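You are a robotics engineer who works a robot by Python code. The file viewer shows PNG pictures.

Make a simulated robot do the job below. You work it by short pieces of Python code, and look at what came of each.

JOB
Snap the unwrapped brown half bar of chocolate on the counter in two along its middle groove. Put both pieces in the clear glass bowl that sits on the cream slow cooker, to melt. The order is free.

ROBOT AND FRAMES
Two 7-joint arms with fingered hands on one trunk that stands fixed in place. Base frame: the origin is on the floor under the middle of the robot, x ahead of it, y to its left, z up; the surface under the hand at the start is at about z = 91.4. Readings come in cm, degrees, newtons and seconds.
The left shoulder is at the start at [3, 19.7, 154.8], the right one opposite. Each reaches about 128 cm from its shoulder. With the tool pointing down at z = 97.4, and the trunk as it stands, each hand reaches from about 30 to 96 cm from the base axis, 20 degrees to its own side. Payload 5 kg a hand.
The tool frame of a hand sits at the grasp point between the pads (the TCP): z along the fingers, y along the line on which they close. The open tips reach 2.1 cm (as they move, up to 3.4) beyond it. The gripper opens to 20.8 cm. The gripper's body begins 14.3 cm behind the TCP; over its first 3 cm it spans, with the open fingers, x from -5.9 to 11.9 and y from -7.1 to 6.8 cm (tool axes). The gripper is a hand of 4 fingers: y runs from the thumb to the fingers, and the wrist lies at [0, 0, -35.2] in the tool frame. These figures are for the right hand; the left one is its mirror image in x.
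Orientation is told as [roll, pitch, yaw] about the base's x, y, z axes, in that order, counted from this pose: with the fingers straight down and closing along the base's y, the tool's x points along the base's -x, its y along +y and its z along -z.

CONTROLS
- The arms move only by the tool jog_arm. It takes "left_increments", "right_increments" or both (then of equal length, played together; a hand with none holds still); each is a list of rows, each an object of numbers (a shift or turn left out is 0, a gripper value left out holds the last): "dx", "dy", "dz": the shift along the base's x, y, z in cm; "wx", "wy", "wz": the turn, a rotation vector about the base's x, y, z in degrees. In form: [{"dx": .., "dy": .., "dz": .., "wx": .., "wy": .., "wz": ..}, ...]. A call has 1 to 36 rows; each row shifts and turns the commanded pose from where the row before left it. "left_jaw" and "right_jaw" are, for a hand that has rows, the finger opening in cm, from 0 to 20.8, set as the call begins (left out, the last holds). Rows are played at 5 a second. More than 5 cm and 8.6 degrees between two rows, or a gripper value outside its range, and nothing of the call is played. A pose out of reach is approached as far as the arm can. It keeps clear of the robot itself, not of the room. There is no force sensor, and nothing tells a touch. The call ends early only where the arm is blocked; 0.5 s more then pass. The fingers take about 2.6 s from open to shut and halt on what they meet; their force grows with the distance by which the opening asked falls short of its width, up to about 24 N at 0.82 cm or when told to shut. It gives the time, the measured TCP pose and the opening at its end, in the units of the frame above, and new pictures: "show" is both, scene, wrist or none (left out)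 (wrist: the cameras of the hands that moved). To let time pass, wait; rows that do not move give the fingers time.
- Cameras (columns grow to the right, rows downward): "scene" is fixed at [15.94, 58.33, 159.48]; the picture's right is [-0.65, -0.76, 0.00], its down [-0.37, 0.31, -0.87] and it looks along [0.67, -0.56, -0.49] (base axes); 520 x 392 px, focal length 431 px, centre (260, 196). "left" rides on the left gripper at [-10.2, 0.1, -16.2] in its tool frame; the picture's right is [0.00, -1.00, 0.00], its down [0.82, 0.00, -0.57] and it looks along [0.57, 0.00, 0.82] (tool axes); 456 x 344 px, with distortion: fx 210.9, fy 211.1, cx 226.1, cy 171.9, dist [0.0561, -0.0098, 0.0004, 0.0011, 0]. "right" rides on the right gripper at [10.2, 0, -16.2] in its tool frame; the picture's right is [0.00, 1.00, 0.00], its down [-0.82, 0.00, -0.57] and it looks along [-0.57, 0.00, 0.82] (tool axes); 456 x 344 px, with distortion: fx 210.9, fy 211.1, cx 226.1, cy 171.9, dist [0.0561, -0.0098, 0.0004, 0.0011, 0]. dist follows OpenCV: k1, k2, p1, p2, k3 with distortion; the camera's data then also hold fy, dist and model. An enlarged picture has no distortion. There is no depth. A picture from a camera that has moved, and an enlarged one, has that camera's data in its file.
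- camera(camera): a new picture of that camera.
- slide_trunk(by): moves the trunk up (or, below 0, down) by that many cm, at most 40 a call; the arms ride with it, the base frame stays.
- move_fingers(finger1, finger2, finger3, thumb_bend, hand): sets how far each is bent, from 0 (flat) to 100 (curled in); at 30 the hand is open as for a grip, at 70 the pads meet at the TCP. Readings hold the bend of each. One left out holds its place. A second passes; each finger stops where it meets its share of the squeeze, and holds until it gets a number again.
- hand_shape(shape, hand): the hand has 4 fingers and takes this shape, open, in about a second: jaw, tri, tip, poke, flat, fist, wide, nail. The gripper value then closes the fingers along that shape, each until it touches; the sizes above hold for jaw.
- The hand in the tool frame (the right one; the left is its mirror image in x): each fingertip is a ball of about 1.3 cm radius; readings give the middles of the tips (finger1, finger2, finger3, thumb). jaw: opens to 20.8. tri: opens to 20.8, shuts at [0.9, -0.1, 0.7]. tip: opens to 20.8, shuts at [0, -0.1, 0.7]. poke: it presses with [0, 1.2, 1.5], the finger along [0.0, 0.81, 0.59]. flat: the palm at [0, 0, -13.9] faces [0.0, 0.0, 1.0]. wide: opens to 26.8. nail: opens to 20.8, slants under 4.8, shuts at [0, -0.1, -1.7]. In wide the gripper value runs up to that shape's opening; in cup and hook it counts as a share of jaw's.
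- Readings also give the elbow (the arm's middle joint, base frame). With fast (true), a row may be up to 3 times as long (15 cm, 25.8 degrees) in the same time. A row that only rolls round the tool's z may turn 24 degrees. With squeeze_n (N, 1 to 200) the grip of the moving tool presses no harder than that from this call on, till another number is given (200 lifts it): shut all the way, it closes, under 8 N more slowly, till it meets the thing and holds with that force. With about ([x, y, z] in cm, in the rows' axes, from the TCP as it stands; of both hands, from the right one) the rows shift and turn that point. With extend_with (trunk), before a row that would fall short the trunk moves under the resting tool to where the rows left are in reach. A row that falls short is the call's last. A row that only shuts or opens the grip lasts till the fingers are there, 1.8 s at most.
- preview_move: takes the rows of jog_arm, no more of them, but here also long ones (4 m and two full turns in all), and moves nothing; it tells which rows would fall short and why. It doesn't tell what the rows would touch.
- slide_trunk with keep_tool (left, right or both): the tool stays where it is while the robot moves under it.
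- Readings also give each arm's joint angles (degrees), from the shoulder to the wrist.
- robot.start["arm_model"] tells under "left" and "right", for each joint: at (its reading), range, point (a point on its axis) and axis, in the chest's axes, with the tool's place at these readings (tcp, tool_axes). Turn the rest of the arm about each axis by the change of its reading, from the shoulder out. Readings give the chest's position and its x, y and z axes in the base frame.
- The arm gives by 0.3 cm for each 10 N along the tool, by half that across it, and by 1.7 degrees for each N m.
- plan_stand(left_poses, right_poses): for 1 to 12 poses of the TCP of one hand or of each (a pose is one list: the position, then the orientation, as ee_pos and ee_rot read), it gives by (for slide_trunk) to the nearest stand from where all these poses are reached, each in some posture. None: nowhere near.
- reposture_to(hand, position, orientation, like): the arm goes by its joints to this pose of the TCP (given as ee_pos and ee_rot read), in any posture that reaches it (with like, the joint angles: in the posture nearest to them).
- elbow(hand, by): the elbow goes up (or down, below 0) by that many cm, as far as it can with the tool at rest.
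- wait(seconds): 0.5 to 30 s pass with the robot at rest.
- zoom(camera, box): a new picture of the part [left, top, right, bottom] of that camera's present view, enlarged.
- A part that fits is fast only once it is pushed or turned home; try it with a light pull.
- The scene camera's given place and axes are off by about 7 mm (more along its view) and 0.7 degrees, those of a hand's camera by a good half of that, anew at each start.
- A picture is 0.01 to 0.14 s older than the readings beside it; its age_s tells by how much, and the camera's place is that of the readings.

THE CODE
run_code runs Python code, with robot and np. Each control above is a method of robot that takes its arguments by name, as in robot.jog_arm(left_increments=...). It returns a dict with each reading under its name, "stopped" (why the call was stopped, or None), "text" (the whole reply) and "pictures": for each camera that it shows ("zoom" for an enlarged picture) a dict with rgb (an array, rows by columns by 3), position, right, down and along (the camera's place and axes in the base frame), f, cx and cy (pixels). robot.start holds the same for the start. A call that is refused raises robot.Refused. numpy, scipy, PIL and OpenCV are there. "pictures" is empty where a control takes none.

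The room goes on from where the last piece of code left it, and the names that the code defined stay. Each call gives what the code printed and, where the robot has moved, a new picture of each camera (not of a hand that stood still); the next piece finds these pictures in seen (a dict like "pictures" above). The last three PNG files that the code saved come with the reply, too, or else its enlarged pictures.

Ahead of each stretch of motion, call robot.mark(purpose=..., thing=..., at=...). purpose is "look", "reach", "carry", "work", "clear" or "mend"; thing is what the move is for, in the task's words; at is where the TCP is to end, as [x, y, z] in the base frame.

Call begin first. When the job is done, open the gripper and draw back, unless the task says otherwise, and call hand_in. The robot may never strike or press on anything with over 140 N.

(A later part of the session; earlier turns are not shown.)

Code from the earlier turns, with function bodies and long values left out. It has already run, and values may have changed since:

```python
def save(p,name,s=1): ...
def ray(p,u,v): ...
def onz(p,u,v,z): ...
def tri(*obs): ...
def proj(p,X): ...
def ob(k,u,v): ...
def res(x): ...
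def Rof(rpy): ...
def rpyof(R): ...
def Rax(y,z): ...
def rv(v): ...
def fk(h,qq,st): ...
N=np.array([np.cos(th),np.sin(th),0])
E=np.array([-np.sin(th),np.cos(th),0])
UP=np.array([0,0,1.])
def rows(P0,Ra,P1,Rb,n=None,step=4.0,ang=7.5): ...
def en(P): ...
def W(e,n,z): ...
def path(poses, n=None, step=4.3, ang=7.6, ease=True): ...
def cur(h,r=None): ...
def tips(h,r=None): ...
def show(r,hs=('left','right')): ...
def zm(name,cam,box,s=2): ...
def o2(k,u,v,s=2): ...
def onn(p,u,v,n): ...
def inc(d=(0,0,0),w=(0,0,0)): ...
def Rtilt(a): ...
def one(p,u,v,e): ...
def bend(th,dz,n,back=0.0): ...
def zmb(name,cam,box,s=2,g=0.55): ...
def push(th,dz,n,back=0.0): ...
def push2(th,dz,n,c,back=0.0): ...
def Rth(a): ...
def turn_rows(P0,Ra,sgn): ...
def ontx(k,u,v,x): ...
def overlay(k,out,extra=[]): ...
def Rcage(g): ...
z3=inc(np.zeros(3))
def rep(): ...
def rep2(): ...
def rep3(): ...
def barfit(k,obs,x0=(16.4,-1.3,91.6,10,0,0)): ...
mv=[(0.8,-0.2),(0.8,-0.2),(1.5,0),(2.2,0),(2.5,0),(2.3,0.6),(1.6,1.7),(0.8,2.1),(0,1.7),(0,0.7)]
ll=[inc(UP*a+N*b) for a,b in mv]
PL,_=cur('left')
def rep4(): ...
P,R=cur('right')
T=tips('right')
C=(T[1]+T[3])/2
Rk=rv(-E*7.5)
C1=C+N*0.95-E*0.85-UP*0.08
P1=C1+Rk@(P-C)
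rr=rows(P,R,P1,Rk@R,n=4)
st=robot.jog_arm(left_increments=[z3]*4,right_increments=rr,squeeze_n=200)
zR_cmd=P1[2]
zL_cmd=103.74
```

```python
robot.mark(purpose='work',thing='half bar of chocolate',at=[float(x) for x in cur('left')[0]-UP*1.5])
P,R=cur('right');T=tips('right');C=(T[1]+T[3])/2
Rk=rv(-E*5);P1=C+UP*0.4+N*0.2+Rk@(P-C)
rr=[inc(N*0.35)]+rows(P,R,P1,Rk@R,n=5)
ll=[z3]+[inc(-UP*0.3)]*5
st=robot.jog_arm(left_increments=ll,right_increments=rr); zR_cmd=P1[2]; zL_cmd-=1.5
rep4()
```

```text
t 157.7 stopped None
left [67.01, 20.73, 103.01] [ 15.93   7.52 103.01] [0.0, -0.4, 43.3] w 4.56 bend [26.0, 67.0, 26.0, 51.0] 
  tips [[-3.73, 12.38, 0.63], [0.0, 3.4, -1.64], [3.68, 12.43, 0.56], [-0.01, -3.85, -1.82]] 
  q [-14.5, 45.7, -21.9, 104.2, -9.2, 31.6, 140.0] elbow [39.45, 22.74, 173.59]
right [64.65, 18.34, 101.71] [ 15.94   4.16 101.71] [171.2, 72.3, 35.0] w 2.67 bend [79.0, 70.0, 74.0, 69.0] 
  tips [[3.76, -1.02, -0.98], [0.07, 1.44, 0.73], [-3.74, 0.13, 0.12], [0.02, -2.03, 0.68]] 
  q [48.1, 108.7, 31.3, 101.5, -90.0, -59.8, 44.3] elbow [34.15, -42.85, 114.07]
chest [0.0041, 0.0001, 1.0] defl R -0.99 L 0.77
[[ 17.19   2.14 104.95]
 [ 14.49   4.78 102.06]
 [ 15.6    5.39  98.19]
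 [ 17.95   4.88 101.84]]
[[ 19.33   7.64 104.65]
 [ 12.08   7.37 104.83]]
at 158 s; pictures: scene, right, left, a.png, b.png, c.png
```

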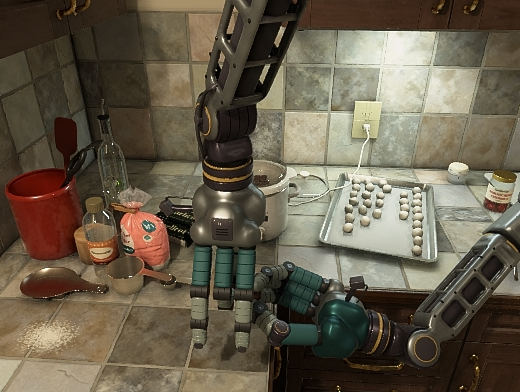

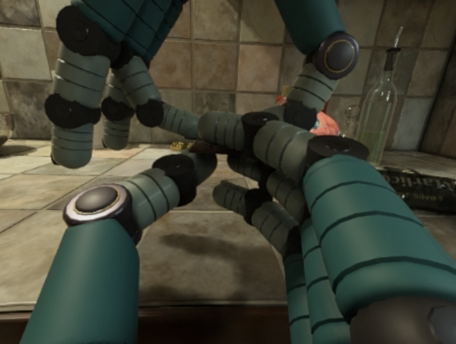

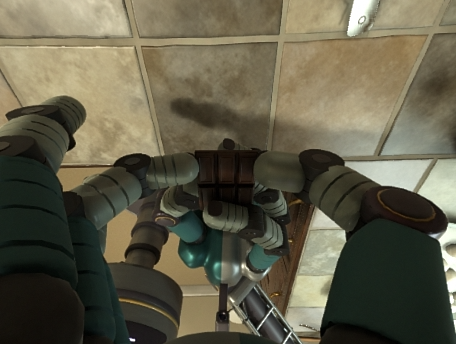

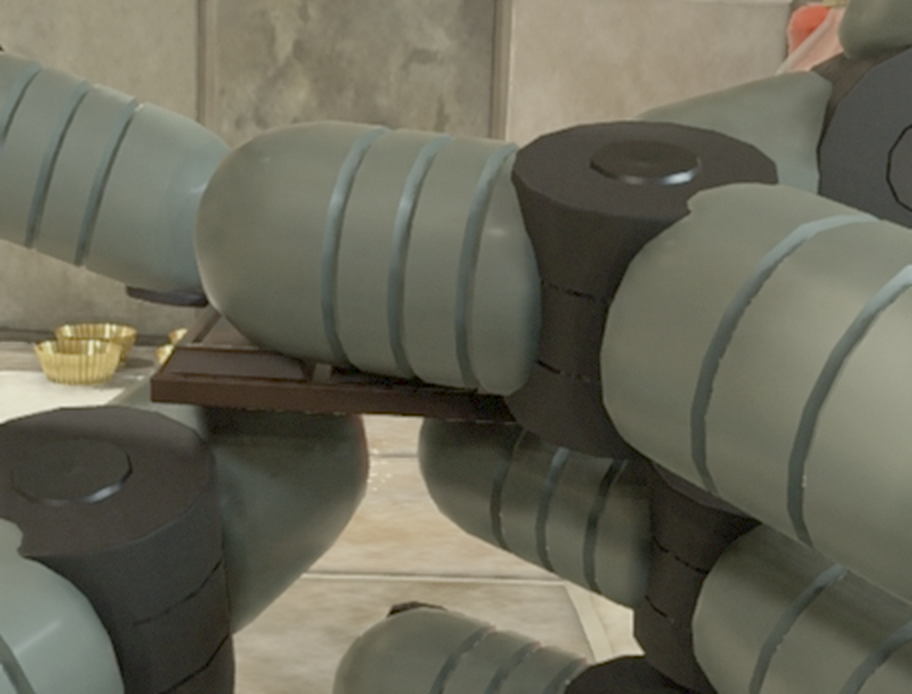

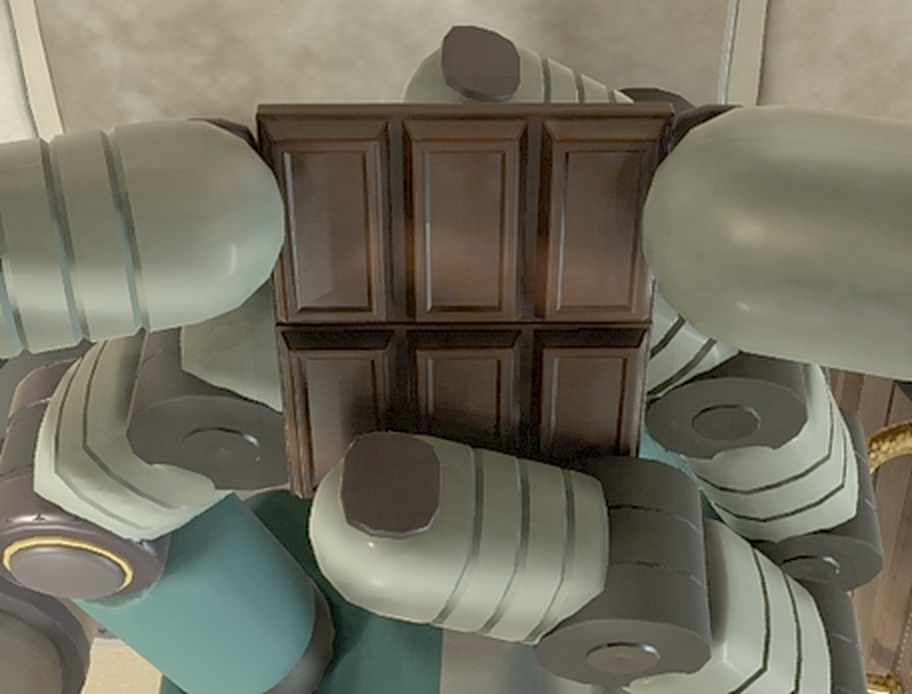

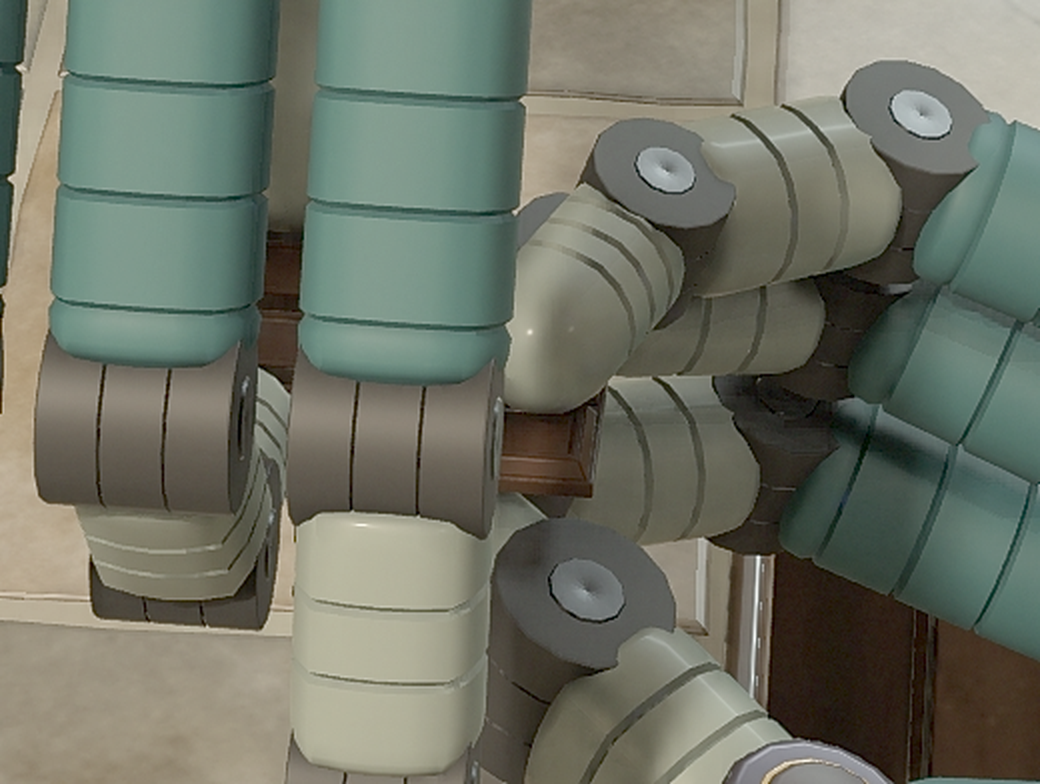

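```python
import inspect
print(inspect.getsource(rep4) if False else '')
rep4()
print(st['text'])
```

```text
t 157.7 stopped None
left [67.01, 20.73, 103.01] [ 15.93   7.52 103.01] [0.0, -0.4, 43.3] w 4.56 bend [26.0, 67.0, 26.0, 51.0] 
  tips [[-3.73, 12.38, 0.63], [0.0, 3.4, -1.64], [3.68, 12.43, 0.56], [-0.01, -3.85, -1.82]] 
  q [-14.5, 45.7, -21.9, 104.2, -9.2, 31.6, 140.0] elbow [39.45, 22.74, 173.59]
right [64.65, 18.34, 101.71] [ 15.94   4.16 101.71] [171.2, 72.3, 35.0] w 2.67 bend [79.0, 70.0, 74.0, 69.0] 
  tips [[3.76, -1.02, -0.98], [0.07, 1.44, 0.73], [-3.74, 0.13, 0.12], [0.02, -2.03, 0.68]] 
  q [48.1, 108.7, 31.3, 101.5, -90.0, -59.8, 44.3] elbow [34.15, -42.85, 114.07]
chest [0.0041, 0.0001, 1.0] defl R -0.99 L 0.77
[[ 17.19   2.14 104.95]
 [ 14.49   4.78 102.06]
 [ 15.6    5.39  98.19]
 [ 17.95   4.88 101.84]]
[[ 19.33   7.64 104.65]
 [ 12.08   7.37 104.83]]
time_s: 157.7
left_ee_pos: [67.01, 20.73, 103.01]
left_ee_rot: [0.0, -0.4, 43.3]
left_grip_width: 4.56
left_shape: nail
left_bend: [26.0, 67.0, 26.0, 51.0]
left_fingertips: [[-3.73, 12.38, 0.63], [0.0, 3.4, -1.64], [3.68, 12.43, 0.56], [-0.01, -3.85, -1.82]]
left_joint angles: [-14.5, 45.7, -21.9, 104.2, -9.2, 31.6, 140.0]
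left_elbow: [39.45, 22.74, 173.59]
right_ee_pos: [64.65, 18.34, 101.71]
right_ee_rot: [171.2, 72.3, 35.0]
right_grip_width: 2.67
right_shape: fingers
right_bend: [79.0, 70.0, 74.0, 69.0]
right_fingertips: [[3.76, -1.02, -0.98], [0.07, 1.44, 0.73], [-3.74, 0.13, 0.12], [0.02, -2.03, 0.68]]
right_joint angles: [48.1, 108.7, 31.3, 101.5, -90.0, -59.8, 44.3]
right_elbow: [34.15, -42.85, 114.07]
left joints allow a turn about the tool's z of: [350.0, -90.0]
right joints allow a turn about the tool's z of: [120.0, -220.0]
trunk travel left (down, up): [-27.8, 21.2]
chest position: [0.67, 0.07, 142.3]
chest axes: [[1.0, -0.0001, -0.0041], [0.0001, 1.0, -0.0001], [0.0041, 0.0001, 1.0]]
at 158 s; pictures: a.png, b.png, c.png
```

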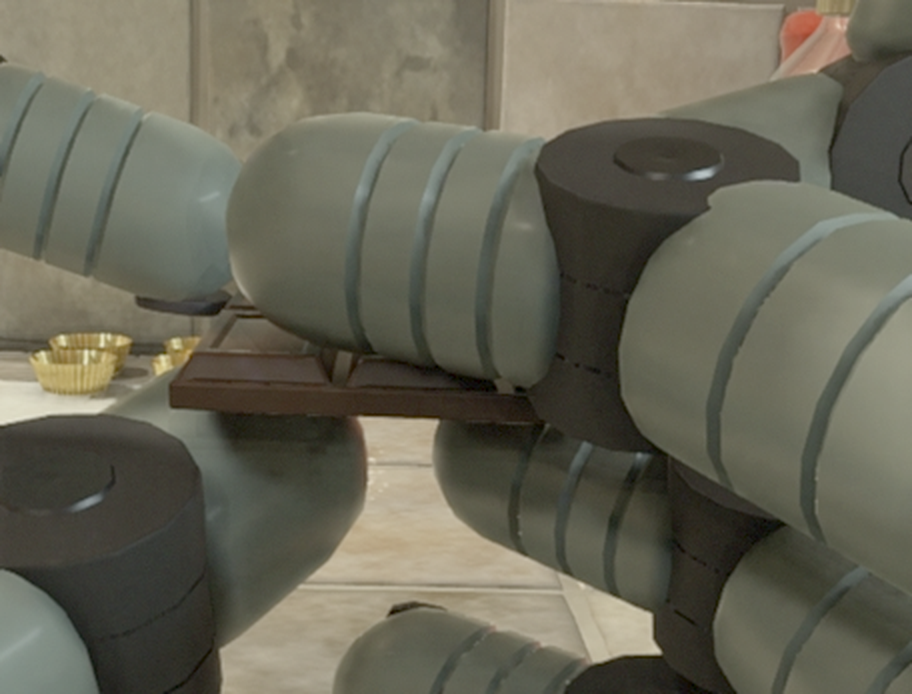

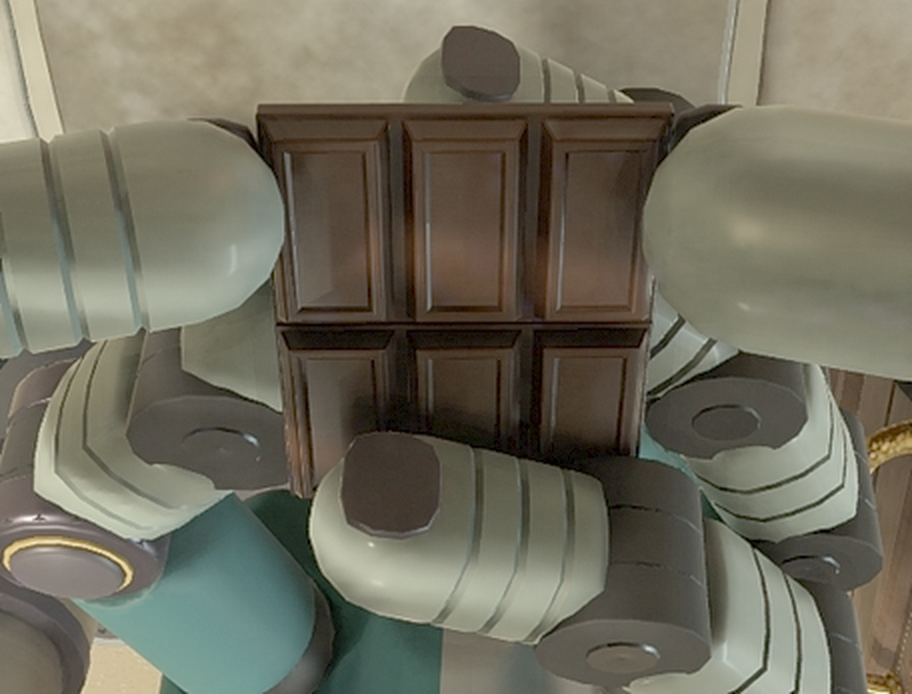

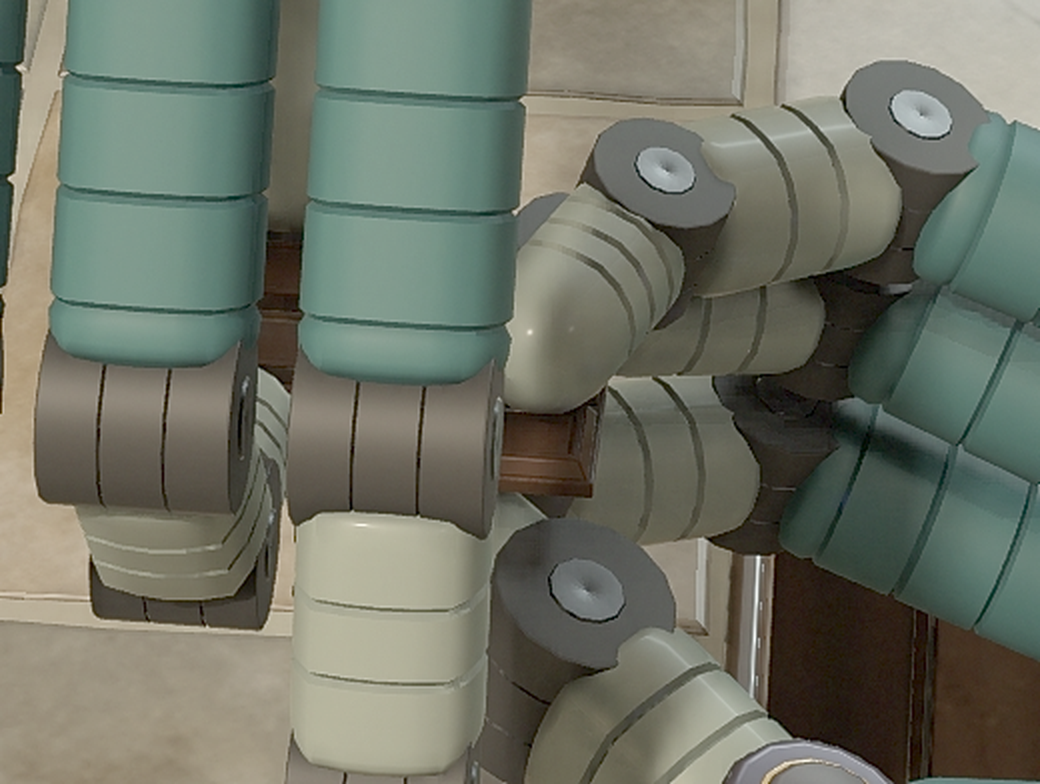

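```python
from PIL import Image
s=robot.camera(camera='scene')['pictures']['scene']
Image.fromarray(s['rgb']).resize((1040,784),Image.LANCZOS).save('a.png')
r=robot.camera(camera='right')['pictures']['right']
Image.fromarray(r['rgb']).resize((912,688),Image.LANCZOS).save('b.png')
import inspect
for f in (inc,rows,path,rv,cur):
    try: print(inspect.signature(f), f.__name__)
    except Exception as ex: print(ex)
print(zR_cmd,zL_cmd)
print(inc(np.array([1,2,3.]),np.array([4,5,6.])))
PL,RL=cur('left'); PR,RR=cur('right')
G=W(16,5.1,103.4)
def both_rows(G0,G1,ang,n,PL,PR):
    L=[];Rr=[]
    prevL,prevR=PL.copy(),PR.copy(); pa=0
    for i in range(1,n+1):
        u=i/n; u=u*u*(3-2*u)
        Rm=rv(np.array(E)*ang*u); g=G0+(G1-G0)*u
        pl=g+Rm@(PL-G0); pr=g+Rm@(PR-G0)
        w=np.array(E)*(ang*u-pa); pa=ang*u
        L.append(inc(pl-prevL,w)); Rr.append(inc(pr-prevR,w))
        prevL,prevR=pl,pr
    return L,Rr,prevL,prevR
L,Rr,pl,pr=both_rows(G,W(16,18,102.3),16,16,PL,PR)
print(pl,en(pl),pr,en(pr))
print(robot.preview_move(left_increments=L,right_increments=Rr)['text'])
```

```text
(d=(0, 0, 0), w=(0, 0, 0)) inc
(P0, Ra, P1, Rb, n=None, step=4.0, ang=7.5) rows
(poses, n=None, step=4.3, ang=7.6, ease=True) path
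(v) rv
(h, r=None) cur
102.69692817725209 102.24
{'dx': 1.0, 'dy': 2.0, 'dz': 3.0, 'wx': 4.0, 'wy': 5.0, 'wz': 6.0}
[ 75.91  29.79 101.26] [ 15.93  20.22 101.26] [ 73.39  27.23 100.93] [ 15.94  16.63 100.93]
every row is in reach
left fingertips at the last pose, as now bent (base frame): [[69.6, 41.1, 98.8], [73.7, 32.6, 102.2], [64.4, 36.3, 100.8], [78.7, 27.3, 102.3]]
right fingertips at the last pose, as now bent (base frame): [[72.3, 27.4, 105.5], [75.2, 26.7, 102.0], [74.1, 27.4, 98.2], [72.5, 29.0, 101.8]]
at 158 s; pictures: scene, a.png, b.png
```

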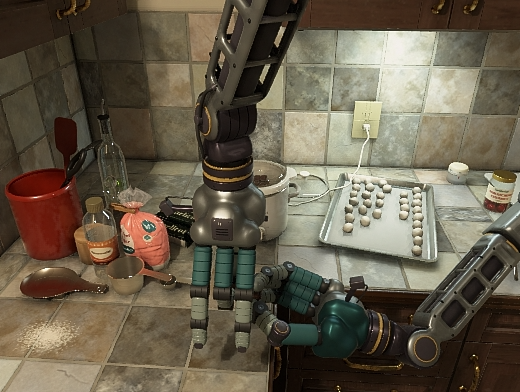

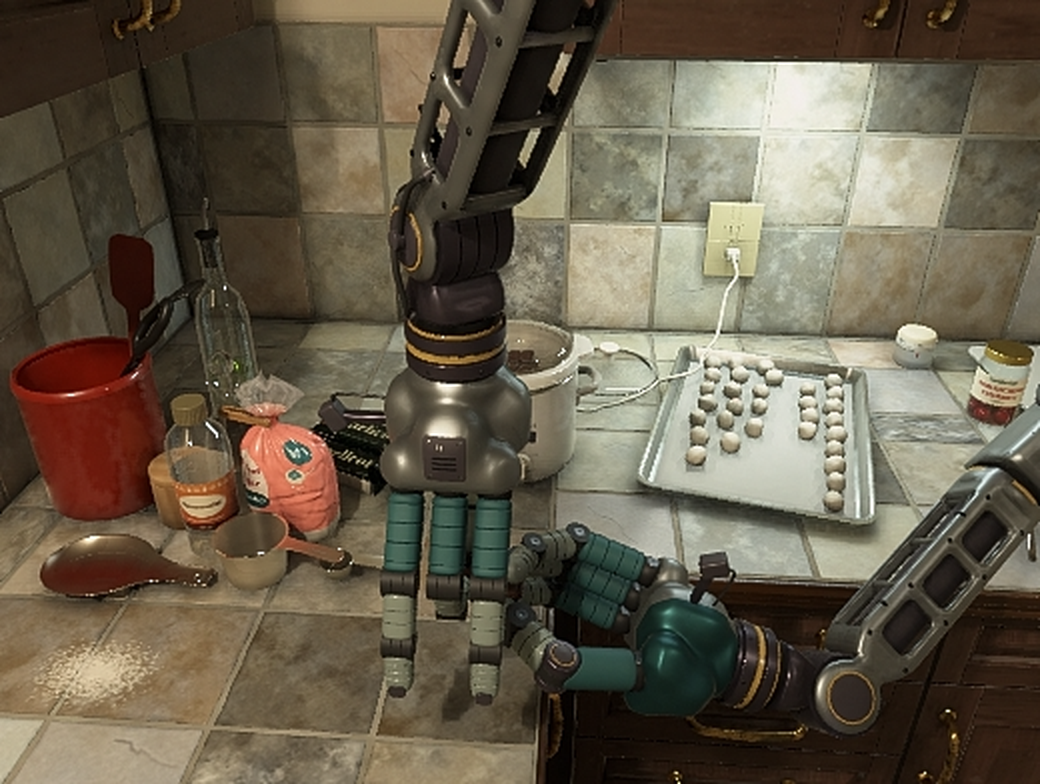

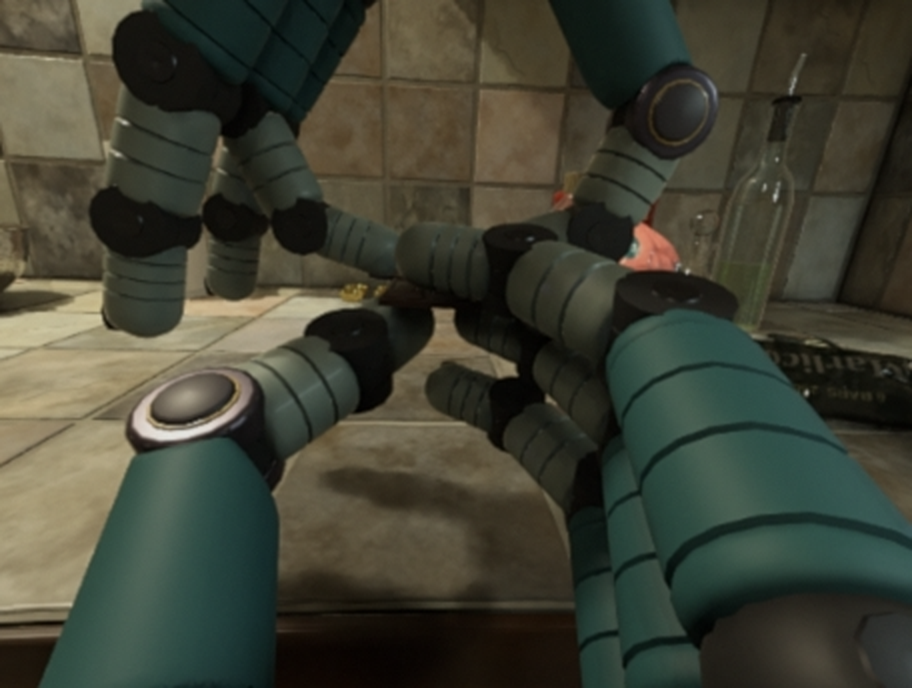

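```python
def gz(c,u,v,z):
    d=np.array(c['along'])+np.array(c['right'])*(u-c['cx'])/c['f']+np.array(c['down'])*(v-c['cy'])/c['f']
    p=np.array(c['position']); t=(z-p[2])/d[2]; return p+t*d
print(s['position'],s['along'])
for nm,(u,v,z) in dict(spill=(50,337,91.4),rest=(50,283,93),resthandle=(105,290,92),cup=(125,268,96),cuphandle=(172,280,93),crock=(45,255,91.4),bag=(145,265,91.4),oil=(103,270,91.4)).items():
    P=gz(s,u,v,z); print(nm,P.round(1),np.round(en(P),1))
```

```text
[ 15.94  58.33 159.48] [ 0.67 -0.56 -0.49]
spill [91.6 50.5 91.4] [19.3 46.  91.4]
rest [106.7  45.5  93. ] [ 5. 53. 93.]
resthandle [97.3 36.4 92. ] [ 5.3 40.  92. ]
cup [96.8 31.1 96. ] [ 2.  35.8 96. ]
cuphandle [89.3 23.3 93. ] [ 1.8 25.  93. ]
crock [121.1  42.7  91.4] [-7.3 61.1 91.4]
bag [100.5  24.8  91.4] [-5.2 33.9 91.4]
oil [105.4  33.6  91.4] [-2.4 43.7 91.4]
at 158 s; pictures: none, as the robot has not moved
```

```python
PLc=PL.copy(); PLc[2]=zL_cmd
PRc=PR.copy(); PRc[2]=zR_cmd
L,Rr,pl,pr=both_rows(G,W(16,18,102.3),16,18,PLc,PRc)
Nn=rv(np.array(E)*16)@np.array(UP,float)   # bar normal after the turn
for i in range(2):
    L[i]['dz']+=0.1; Rr[i]['dz']-=0.1
pl=pl+np.array([0,0,.2]); pr=pr-np.array([0,0,.2])
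robot.mark(purpose='carry',thing='half bar of chocolate',at=[float(v) for v in pr])
st=robot.jog_arm(left_increments=L+[z3],right_increments=Rr+[z3])
cL=pl.copy(); cR=pr.copy()
zL_cmd=cL[2]; zR_cmd=cR[2]
rep4()
print('defl L',np.round(np.array(st['left_ee_pos'])-cL,2),'R',np.round(np.array(st['right_ee_pos'])-cR,2), Nn)
```

```text
t 162.8 stopped None
left [76.01, 30.04, 101.51] [ 16.04  20.47 101.51] [-0.8, 15.7, 43.2] w 4.62 bend [26.0, 68.0, 26.0, 51.0] 
  tips [[-3.73, 12.38, 0.63], [0.0, 3.4, -1.64], [3.68, 12.43, 0.56], [-0.01, -3.85, -1.82]] 
  q [7.4, 58.1, -10.6, 68.2, -2.0, 62.5, 122.5] elbow [45.38, 33.09, 160.93]
right [73.67, 27.47, 101.14] [ 15.9   17.   101.14] [122.6, 86.2, -13.8] w 2.68 bend [79.0, 70.0, 74.0, 69.0] 
  tips [[3.77, -1.04, -1.07], [0.01, 1.33, 0.82], [-3.74, 0.13, 0.12], [0.02, -2.03, 0.68]] 
  q [34.2, 104.9, 39.4, 100.2, -59.1, -49.3, 30.8] elbow [42.14, -36.18, 120.09]
chest [0.0047, 0.001, 1.0] defl R -0.54 L 0.79
[[ 17.19  15.84 104.81]
 [ 14.55  17.77 101.25]
 [ 15.56  17.24  97.42]
 [ 17.91  17.74 101.07]]
[[ 19.44  21.04 103.04]
 [ 12.19  20.83 103.31]]
defl L [0.25 0.4  0.79] R [ 0.09  0.04 -0.54] [0.19 0.2  0.96]
at 163 s; pictures: scene, right, left, a.png, b.png, c.png
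```

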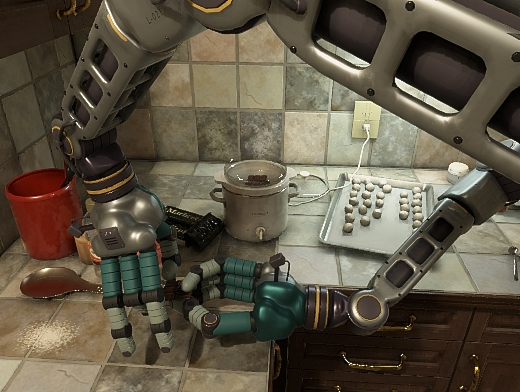

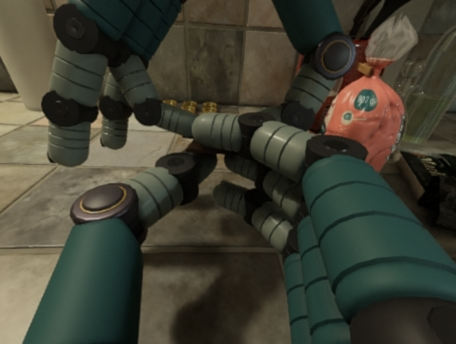

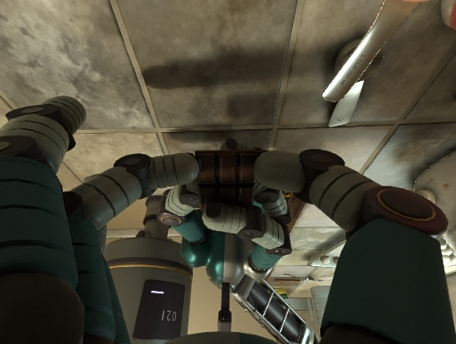

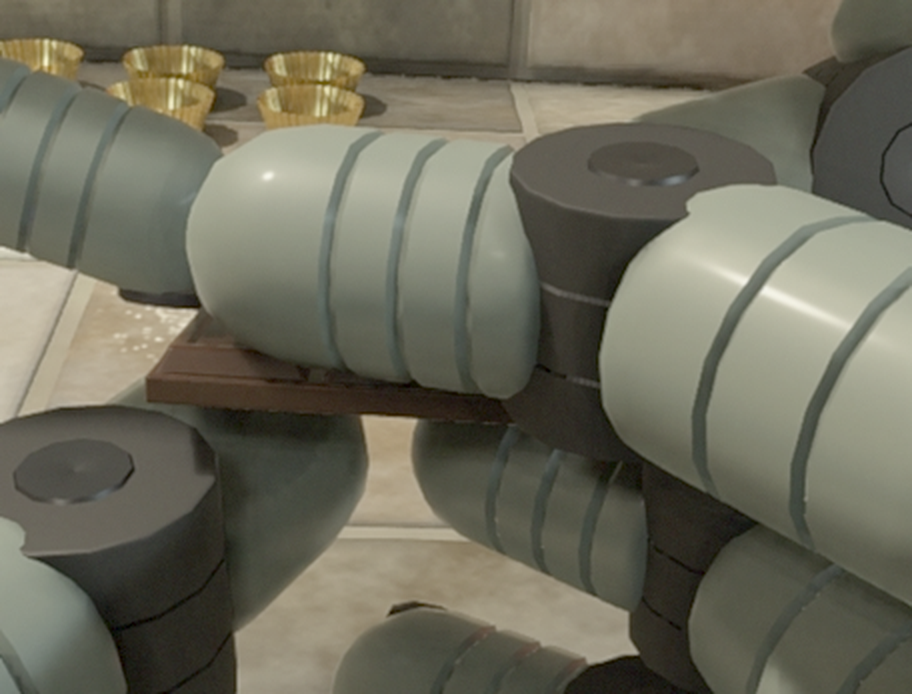

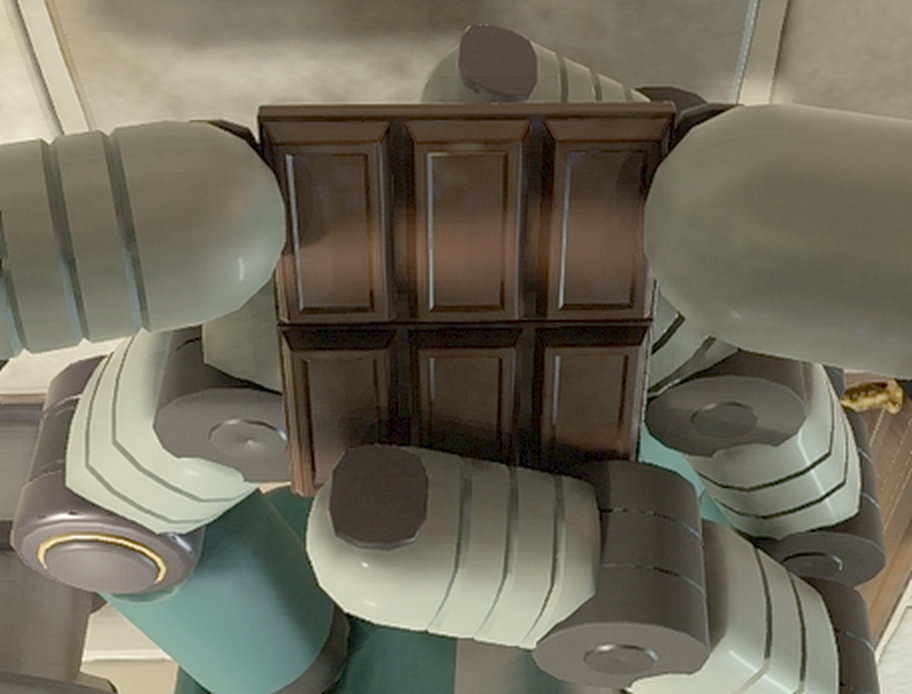

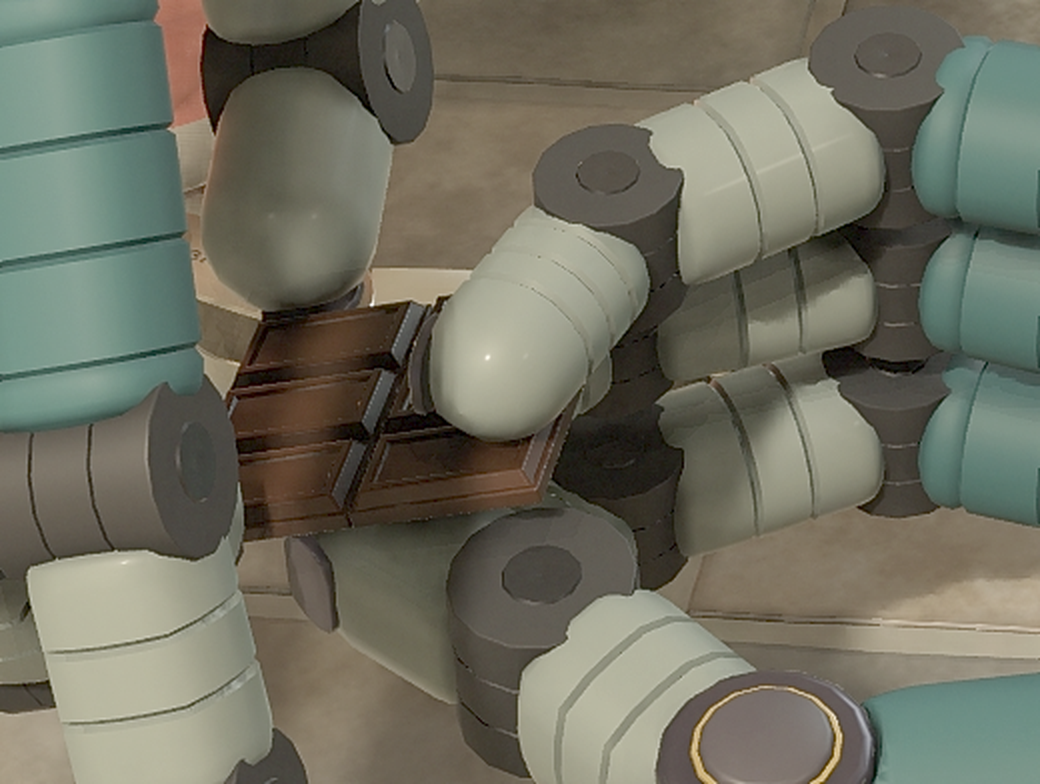

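```python
def rep5():
    rep4()
    dl=np.array(st['left_ee_pos'])-cL; dr=np.array(st['right_ee_pos'])-cR
    print('defl L',np.round(dl,2),round(float(dl@Nn),2),'R',np.round(dr,2),round(float(dr@Nn),2))
    Rr_=cur('right')[1]; print('right pitch up',round(float(np.degrees(np.arcsin(Rr_[2,2]))),2))
def bend(dl,dr,n=2,wl=0,wr=0):
    global st,cL,cR,zL_cmd,zR_cmd
    L=[inc(-Nn*dl/n,np.array(E)*wl/n)]*n+[z3]; Rr=[inc(Nn*dr/n,-np.array(E)*wr/n)]*n+[z3]
    st=robot.jog_arm(left_increments=L,right_increments=Rr)
    cL=cL-Nn*dl; cR=cR+Nn*dr; zL_cmd=cL[2]; zR_cmd=cR[2]
robot.mark(purpose='work',thing='half bar of chocolate',at=[float(v) for v in cR+Nn*0.5])
bend(0.5,0.5,n=3,wr=1.0)
rep5()
```

```text
t 163.9 stopped None
left [76.0, 29.99, 101.51] [ 16.01  20.43 101.51] [-1.0, 15.6, 43.2] w 4.72 bend [26.0, 68.0, 26.0, 51.0] 
  tips [[-3.73, 12.38, 0.63], [-0.04, 3.39, -1.75], [3.68, 12.43, 0.56], [0.03, -3.9, -1.97]] 
  q [7.4, 58.0, -10.6, 68.5, -1.9, 62.2, 122.4] elbow [45.22, 33.23, 160.86]
right [73.67, 27.45, 101.19] [ 15.89  16.98 101.19] [125.9, 85.9, -10.2] w 2.68 bend [79.0, 70.0, 74.0, 69.0] 
  tips [[3.77, -1.04, -1.07], [0.01, 1.33, 0.82], [-3.74, 0.13, 0.12], [0.02, -2.03, 0.68]] 
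  q [34.3, 105.0, 39.4, 99.9, -60.0, -49.3, 31.4] elbow [41.86, -36.3, 119.89]
chest [0.0046, 0.001, 1.0] defl R -0.97 L 1.27
[[ 17.18  15.79 104.85]
 [ 14.54  17.76 101.31]
 [ 15.54  17.25  97.47]
 [ 17.9   17.72 101.12]]
[[ 19.41  21.06 103.13]
 [ 12.13  20.79 103.48]]
defl L [0.33 0.45 1.27] 1.38 R [-0.01 -0.08 -0.97] -0.95
right pitch up 2.4
at 164 s; pictures: scene, right, a.png, b.png, c.png
```

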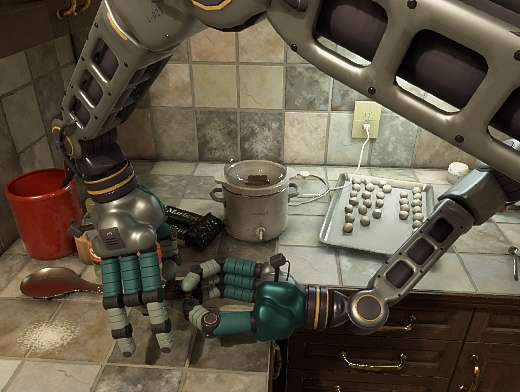

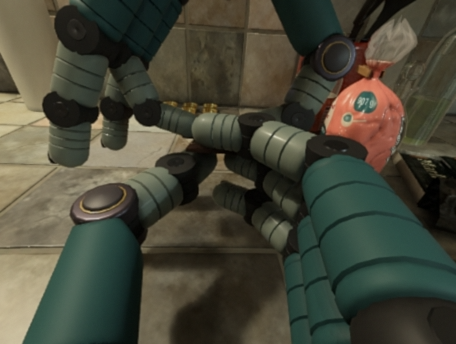

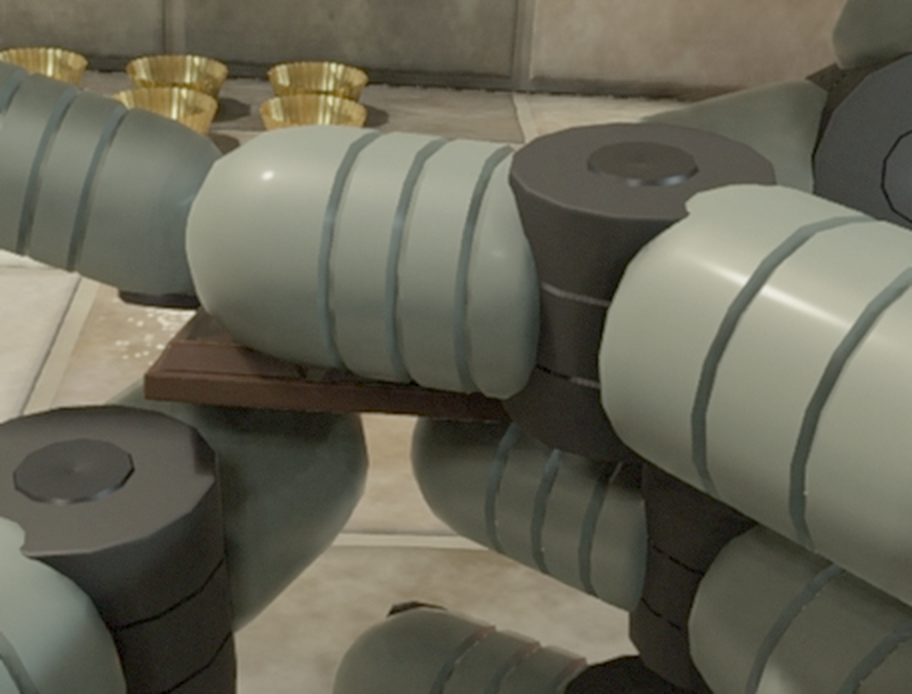

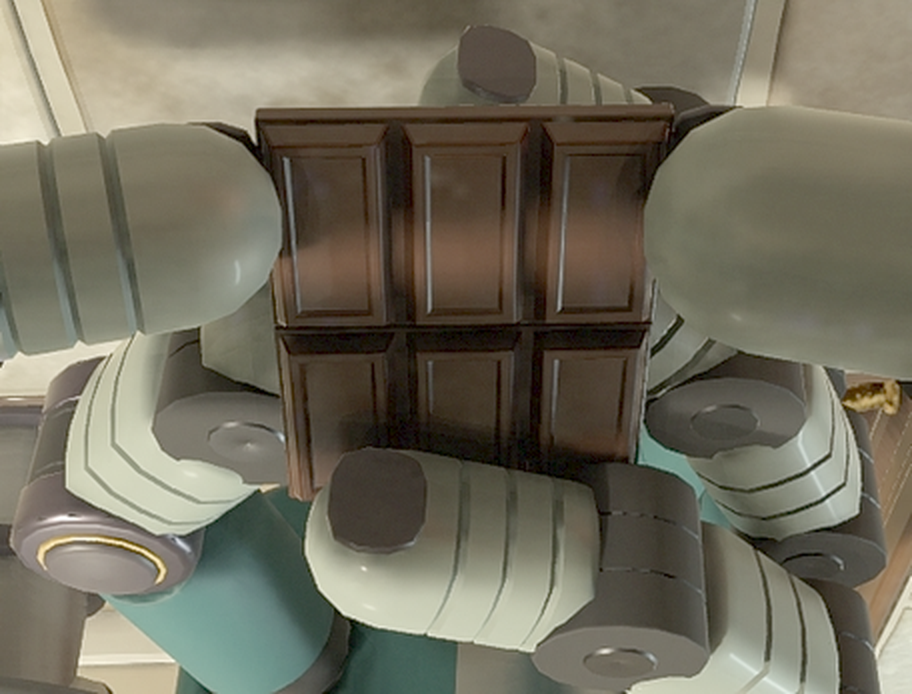

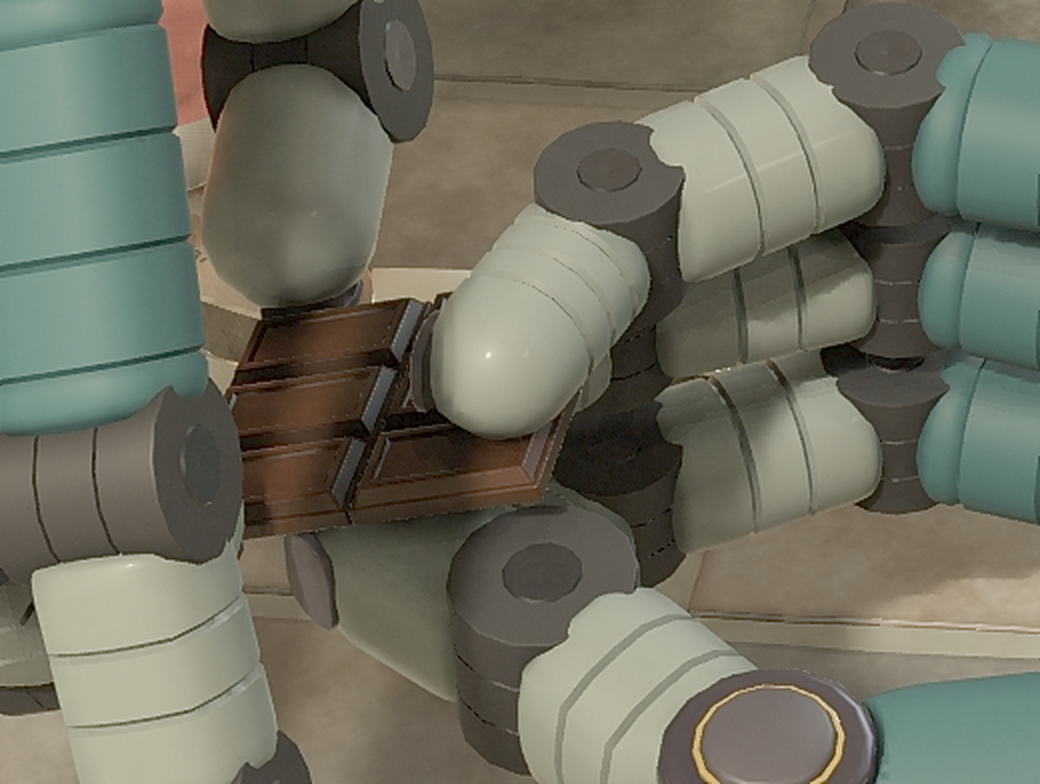

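```python
robot.mark(purpose='work',thing='half bar of chocolate',at=[float(v) for v in cR+Nn*0.4])
bend(0.5,0.4,n=3,wr=1.0)
rep5()
```

```text
t 165.0 stopped None
left [76.08, 30.03, 101.37] [ 15.98  20.51 101.37] [-1.2, 15.6, 43.4] w 4.79 bend [26.0, 67.0, 26.0, 50.0] 
  tips [[-3.73, 12.38, 0.63], [0.05, 3.57, -1.9], [3.68, 12.43, 0.56], [0.09, -3.96, -1.98]] 
  q [7.4, 57.9, -10.6, 68.7, -1.7, 61.8, 122.5] elbow [45.22, 33.23, 160.86]
right [73.66, 27.49, 101.21] [ 15.92  17.   101.21] [133.6, 85.8, -2.6] w 2.54 bend [77.0, 70.0, 74.0, 67.0] 
  tips [[3.68, -0.77, -0.66], [0.02, 1.45, 0.77], [-3.74, 0.13, 0.12], [0.03, -2.07, 0.39]] 
  q [34.4, 105.4, 39.4, 99.5, -60.8, -49.4, 32.0] elbow [41.9, -36.01, 119.83]
chest [0.0047, 0.001, 1.0] defl R -1.34 L 1.61
[[ 16.91  16.19 104.81]
 [ 14.46  17.73 101.35]
 [ 15.59  17.3   97.49]
 [ 17.98  17.46 101.15]]
[[ 19.57  21.09 103.14]
 [ 12.05  20.84 103.38]]
defl L [0.51 0.59 1.61] 1.77 R [-0.1  -0.12 -1.34] -1.33
right pitch up 2.9
at 165 s; pictures: scene, right, a.png, b.png, c.png
```

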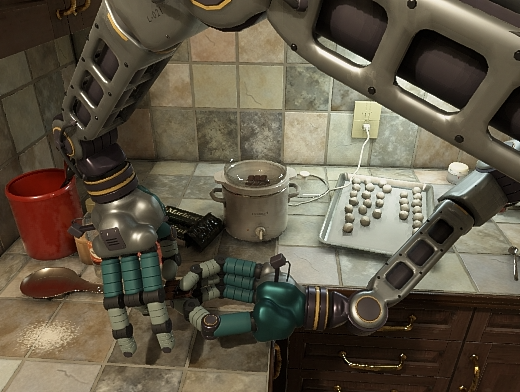

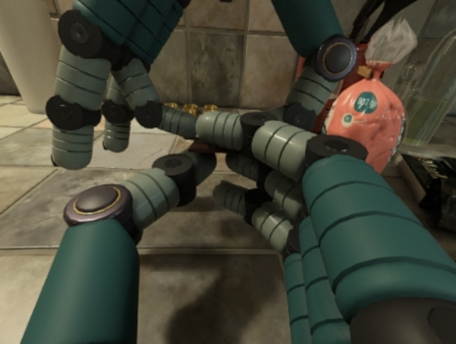

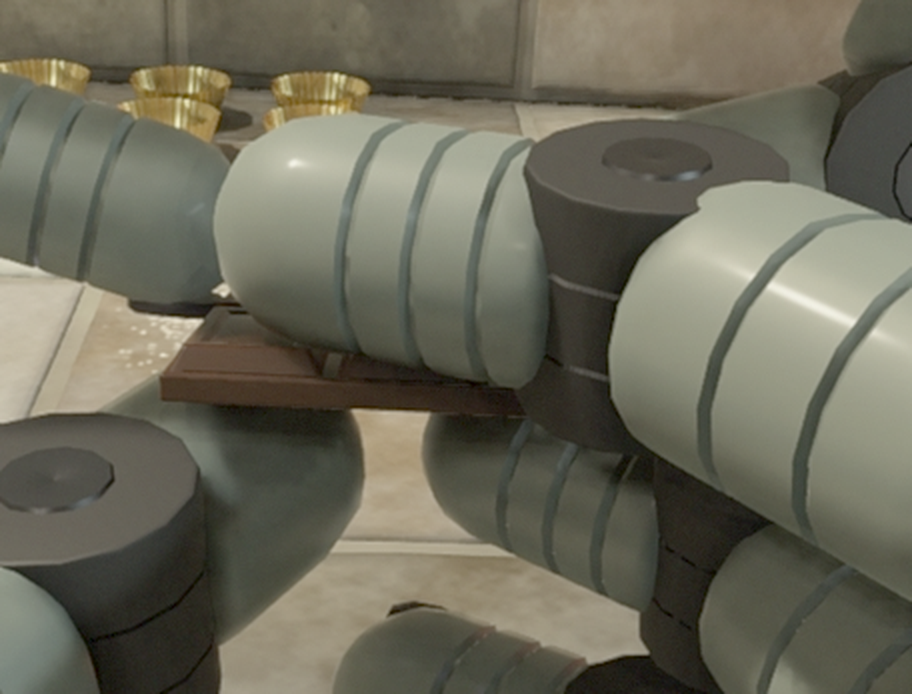

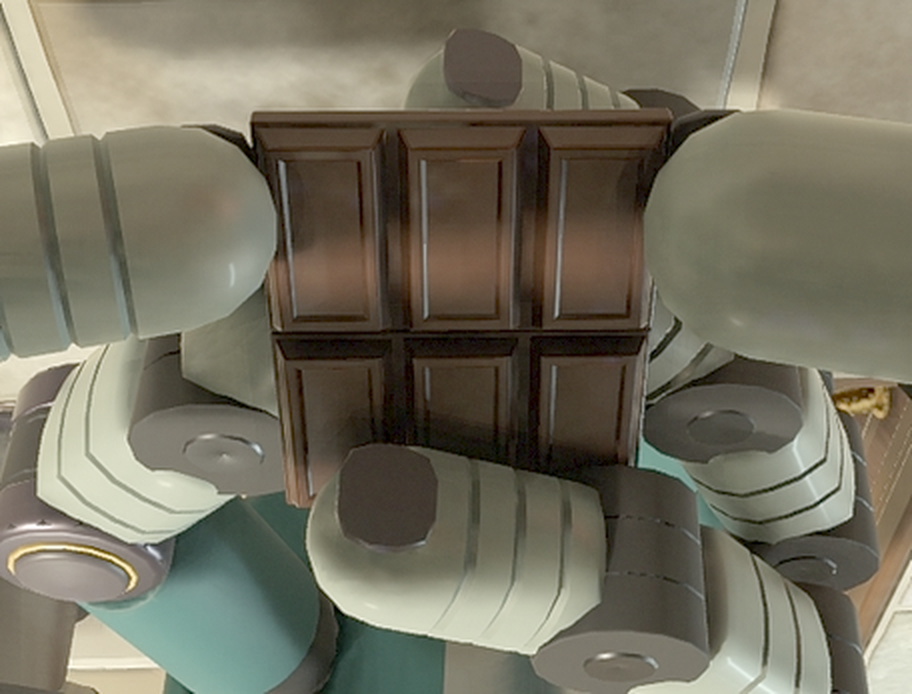

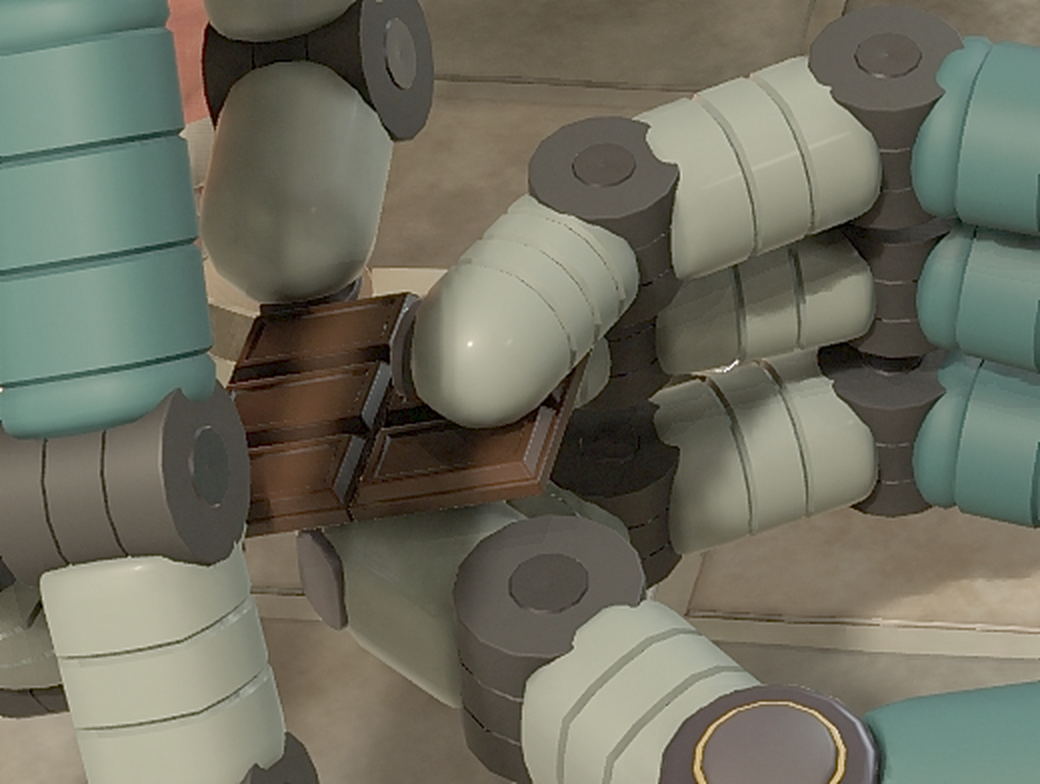

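```python
import json
am=robot.start['arm_model']
print(json.dumps(am)[:3000])
print({k:v for k,v in robot.start.items() if k not in('pictures','arm_model','text')})
```

```text
{"left": {"at": [10.48, 20.57, 0.3, 97.75, -23.05, 59.91, 91.14], "range": [[-129.0, 129.0], [-84.0, 118.0], [-147.0, 147.0], [2.0, 147.0], [-164.0, 164.0], [-115.0, 115.0], [-172.0, 172.0]], "point": [[2.45, 13.53, -16.53], [2.38, 19.62, 0.19], [7.3, 25.09, 12.52], [22.73, 37.98, 39.64], [37.0, 39.39, 36.08], [63.08, 38.89, 21.21], [63.13, 38.89, 14.21]], "axis": [[-0.0037, 0.3425, 0.9395], [-0.1805, 0.9238, -0.3375], [-0.3421, -0.3807, -0.8591], [-0.1758, 0.924, -0.3395], [-0.8685, 0.0168, 0.4954], [0.0197, 0.9998, 0.0006], [-0.0069, -0.0005, 1.0]], "slides": [false, false, false, false, false, false, false], "tcp": [63.33, 38.91, -14.01], "tool_axes": [[-1.0, -0.0001, -0.0069], [-0.0001, 1.0, 0.0005], [0.0069, 0.0005, -1.0]]}, "right": {"at": [2.23, 32.56, -1.99, 96.69, -24.35, 51.8, -78.55], "range": [[-129.0, 129.0], [-84.0, 118.0], [-147.0, 147.0], [2.0, 147.0], [-164.0, 164.0], [-115.0, 115.0], [-172.0, 172.0]], "point": [[2.45, -13.64, -16.54], [2.39, -19.75, 0.17], [10.06, -24.19, 11.46], [31.59, -34.01, 35.54], [45.25, -33.06, 29.98], [68.5, -28.36, 11.57], [68.55, -28.36, 4.57]], "axis": [[0.0037, 0.3433, -0.9392], [0.0375, 0.9385, 0.3432], [0.5346, -0.309, 0.7866], [0.0668, 0.9433, 0.3252], [0.7744, 0.1565, -0.613], [-0.1986, 0.9801, -0.0007], [0.0069, 0.0007, -1.0]], "slides": [false, false, false, false, false, false, false], "tcp": [68.75, -28.34, -23.64], "tool_axes": [[-1.0, -0.0001, -0.0069], [-0.0001, 1.0, 0.0007], [0.0069, 0.0007, -1.0]]}}
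{'stopped': None, 'time_s': 0.0, 'left_ee_pos': [64.37, 39.06, 139.82], 'left_ee_rot': [0.0, 0.1, -0.1], 'left_grip_width': 20.79, 'left_shape': 'jaw', 'left_bend': [30.0, 30.0, 30.0, 30.0], 'left_fingertips': [[-3.72, 11.66, 0.78], [-0.06, 11.69, 0.79], [3.69, 11.72, 0.82], [-0.07, -11.99, 0.59]], 'left_joint angles': [10.5, 20.6, 0.3, 97.7, -23.0, 59.9, 91.1], 'left_elbow': [23.54, 38.11, 194.3], 'right_ee_pos': [69.66, -28.25, 130.34], 'right_ee_rot': [0.0, 0.1, 0.0], 'right_grip_width': 20.77, 'right_shape': 'jaw', 'right_bend': [30.0, 30.0, 30.0, 30.0], 'right_fingertips': [[3.75, 11.56, 0.87], [0.0, 11.56, 0.95], [-3.66, 11.65, 0.91], [0.04, -11.86, 0.59]], 'right_joint angles': [2.2, 32.6, -2.0, 96.7, -24.4, 51.8, -78.6], 'right_elbow': [32.39, -33.96, 189.99], 'trunk travel left (down, up)': [-40.0, 9.0], 'chest position': [0.48, 0.07, 154.66], 'chest axes': [[1.0, 0.0002, -0.004], [-0.0002, 1.0, -0.0004], [0.004, 0.0004, 1.0]]}
at 165 s; pictures: none, as the robot has not moved
```

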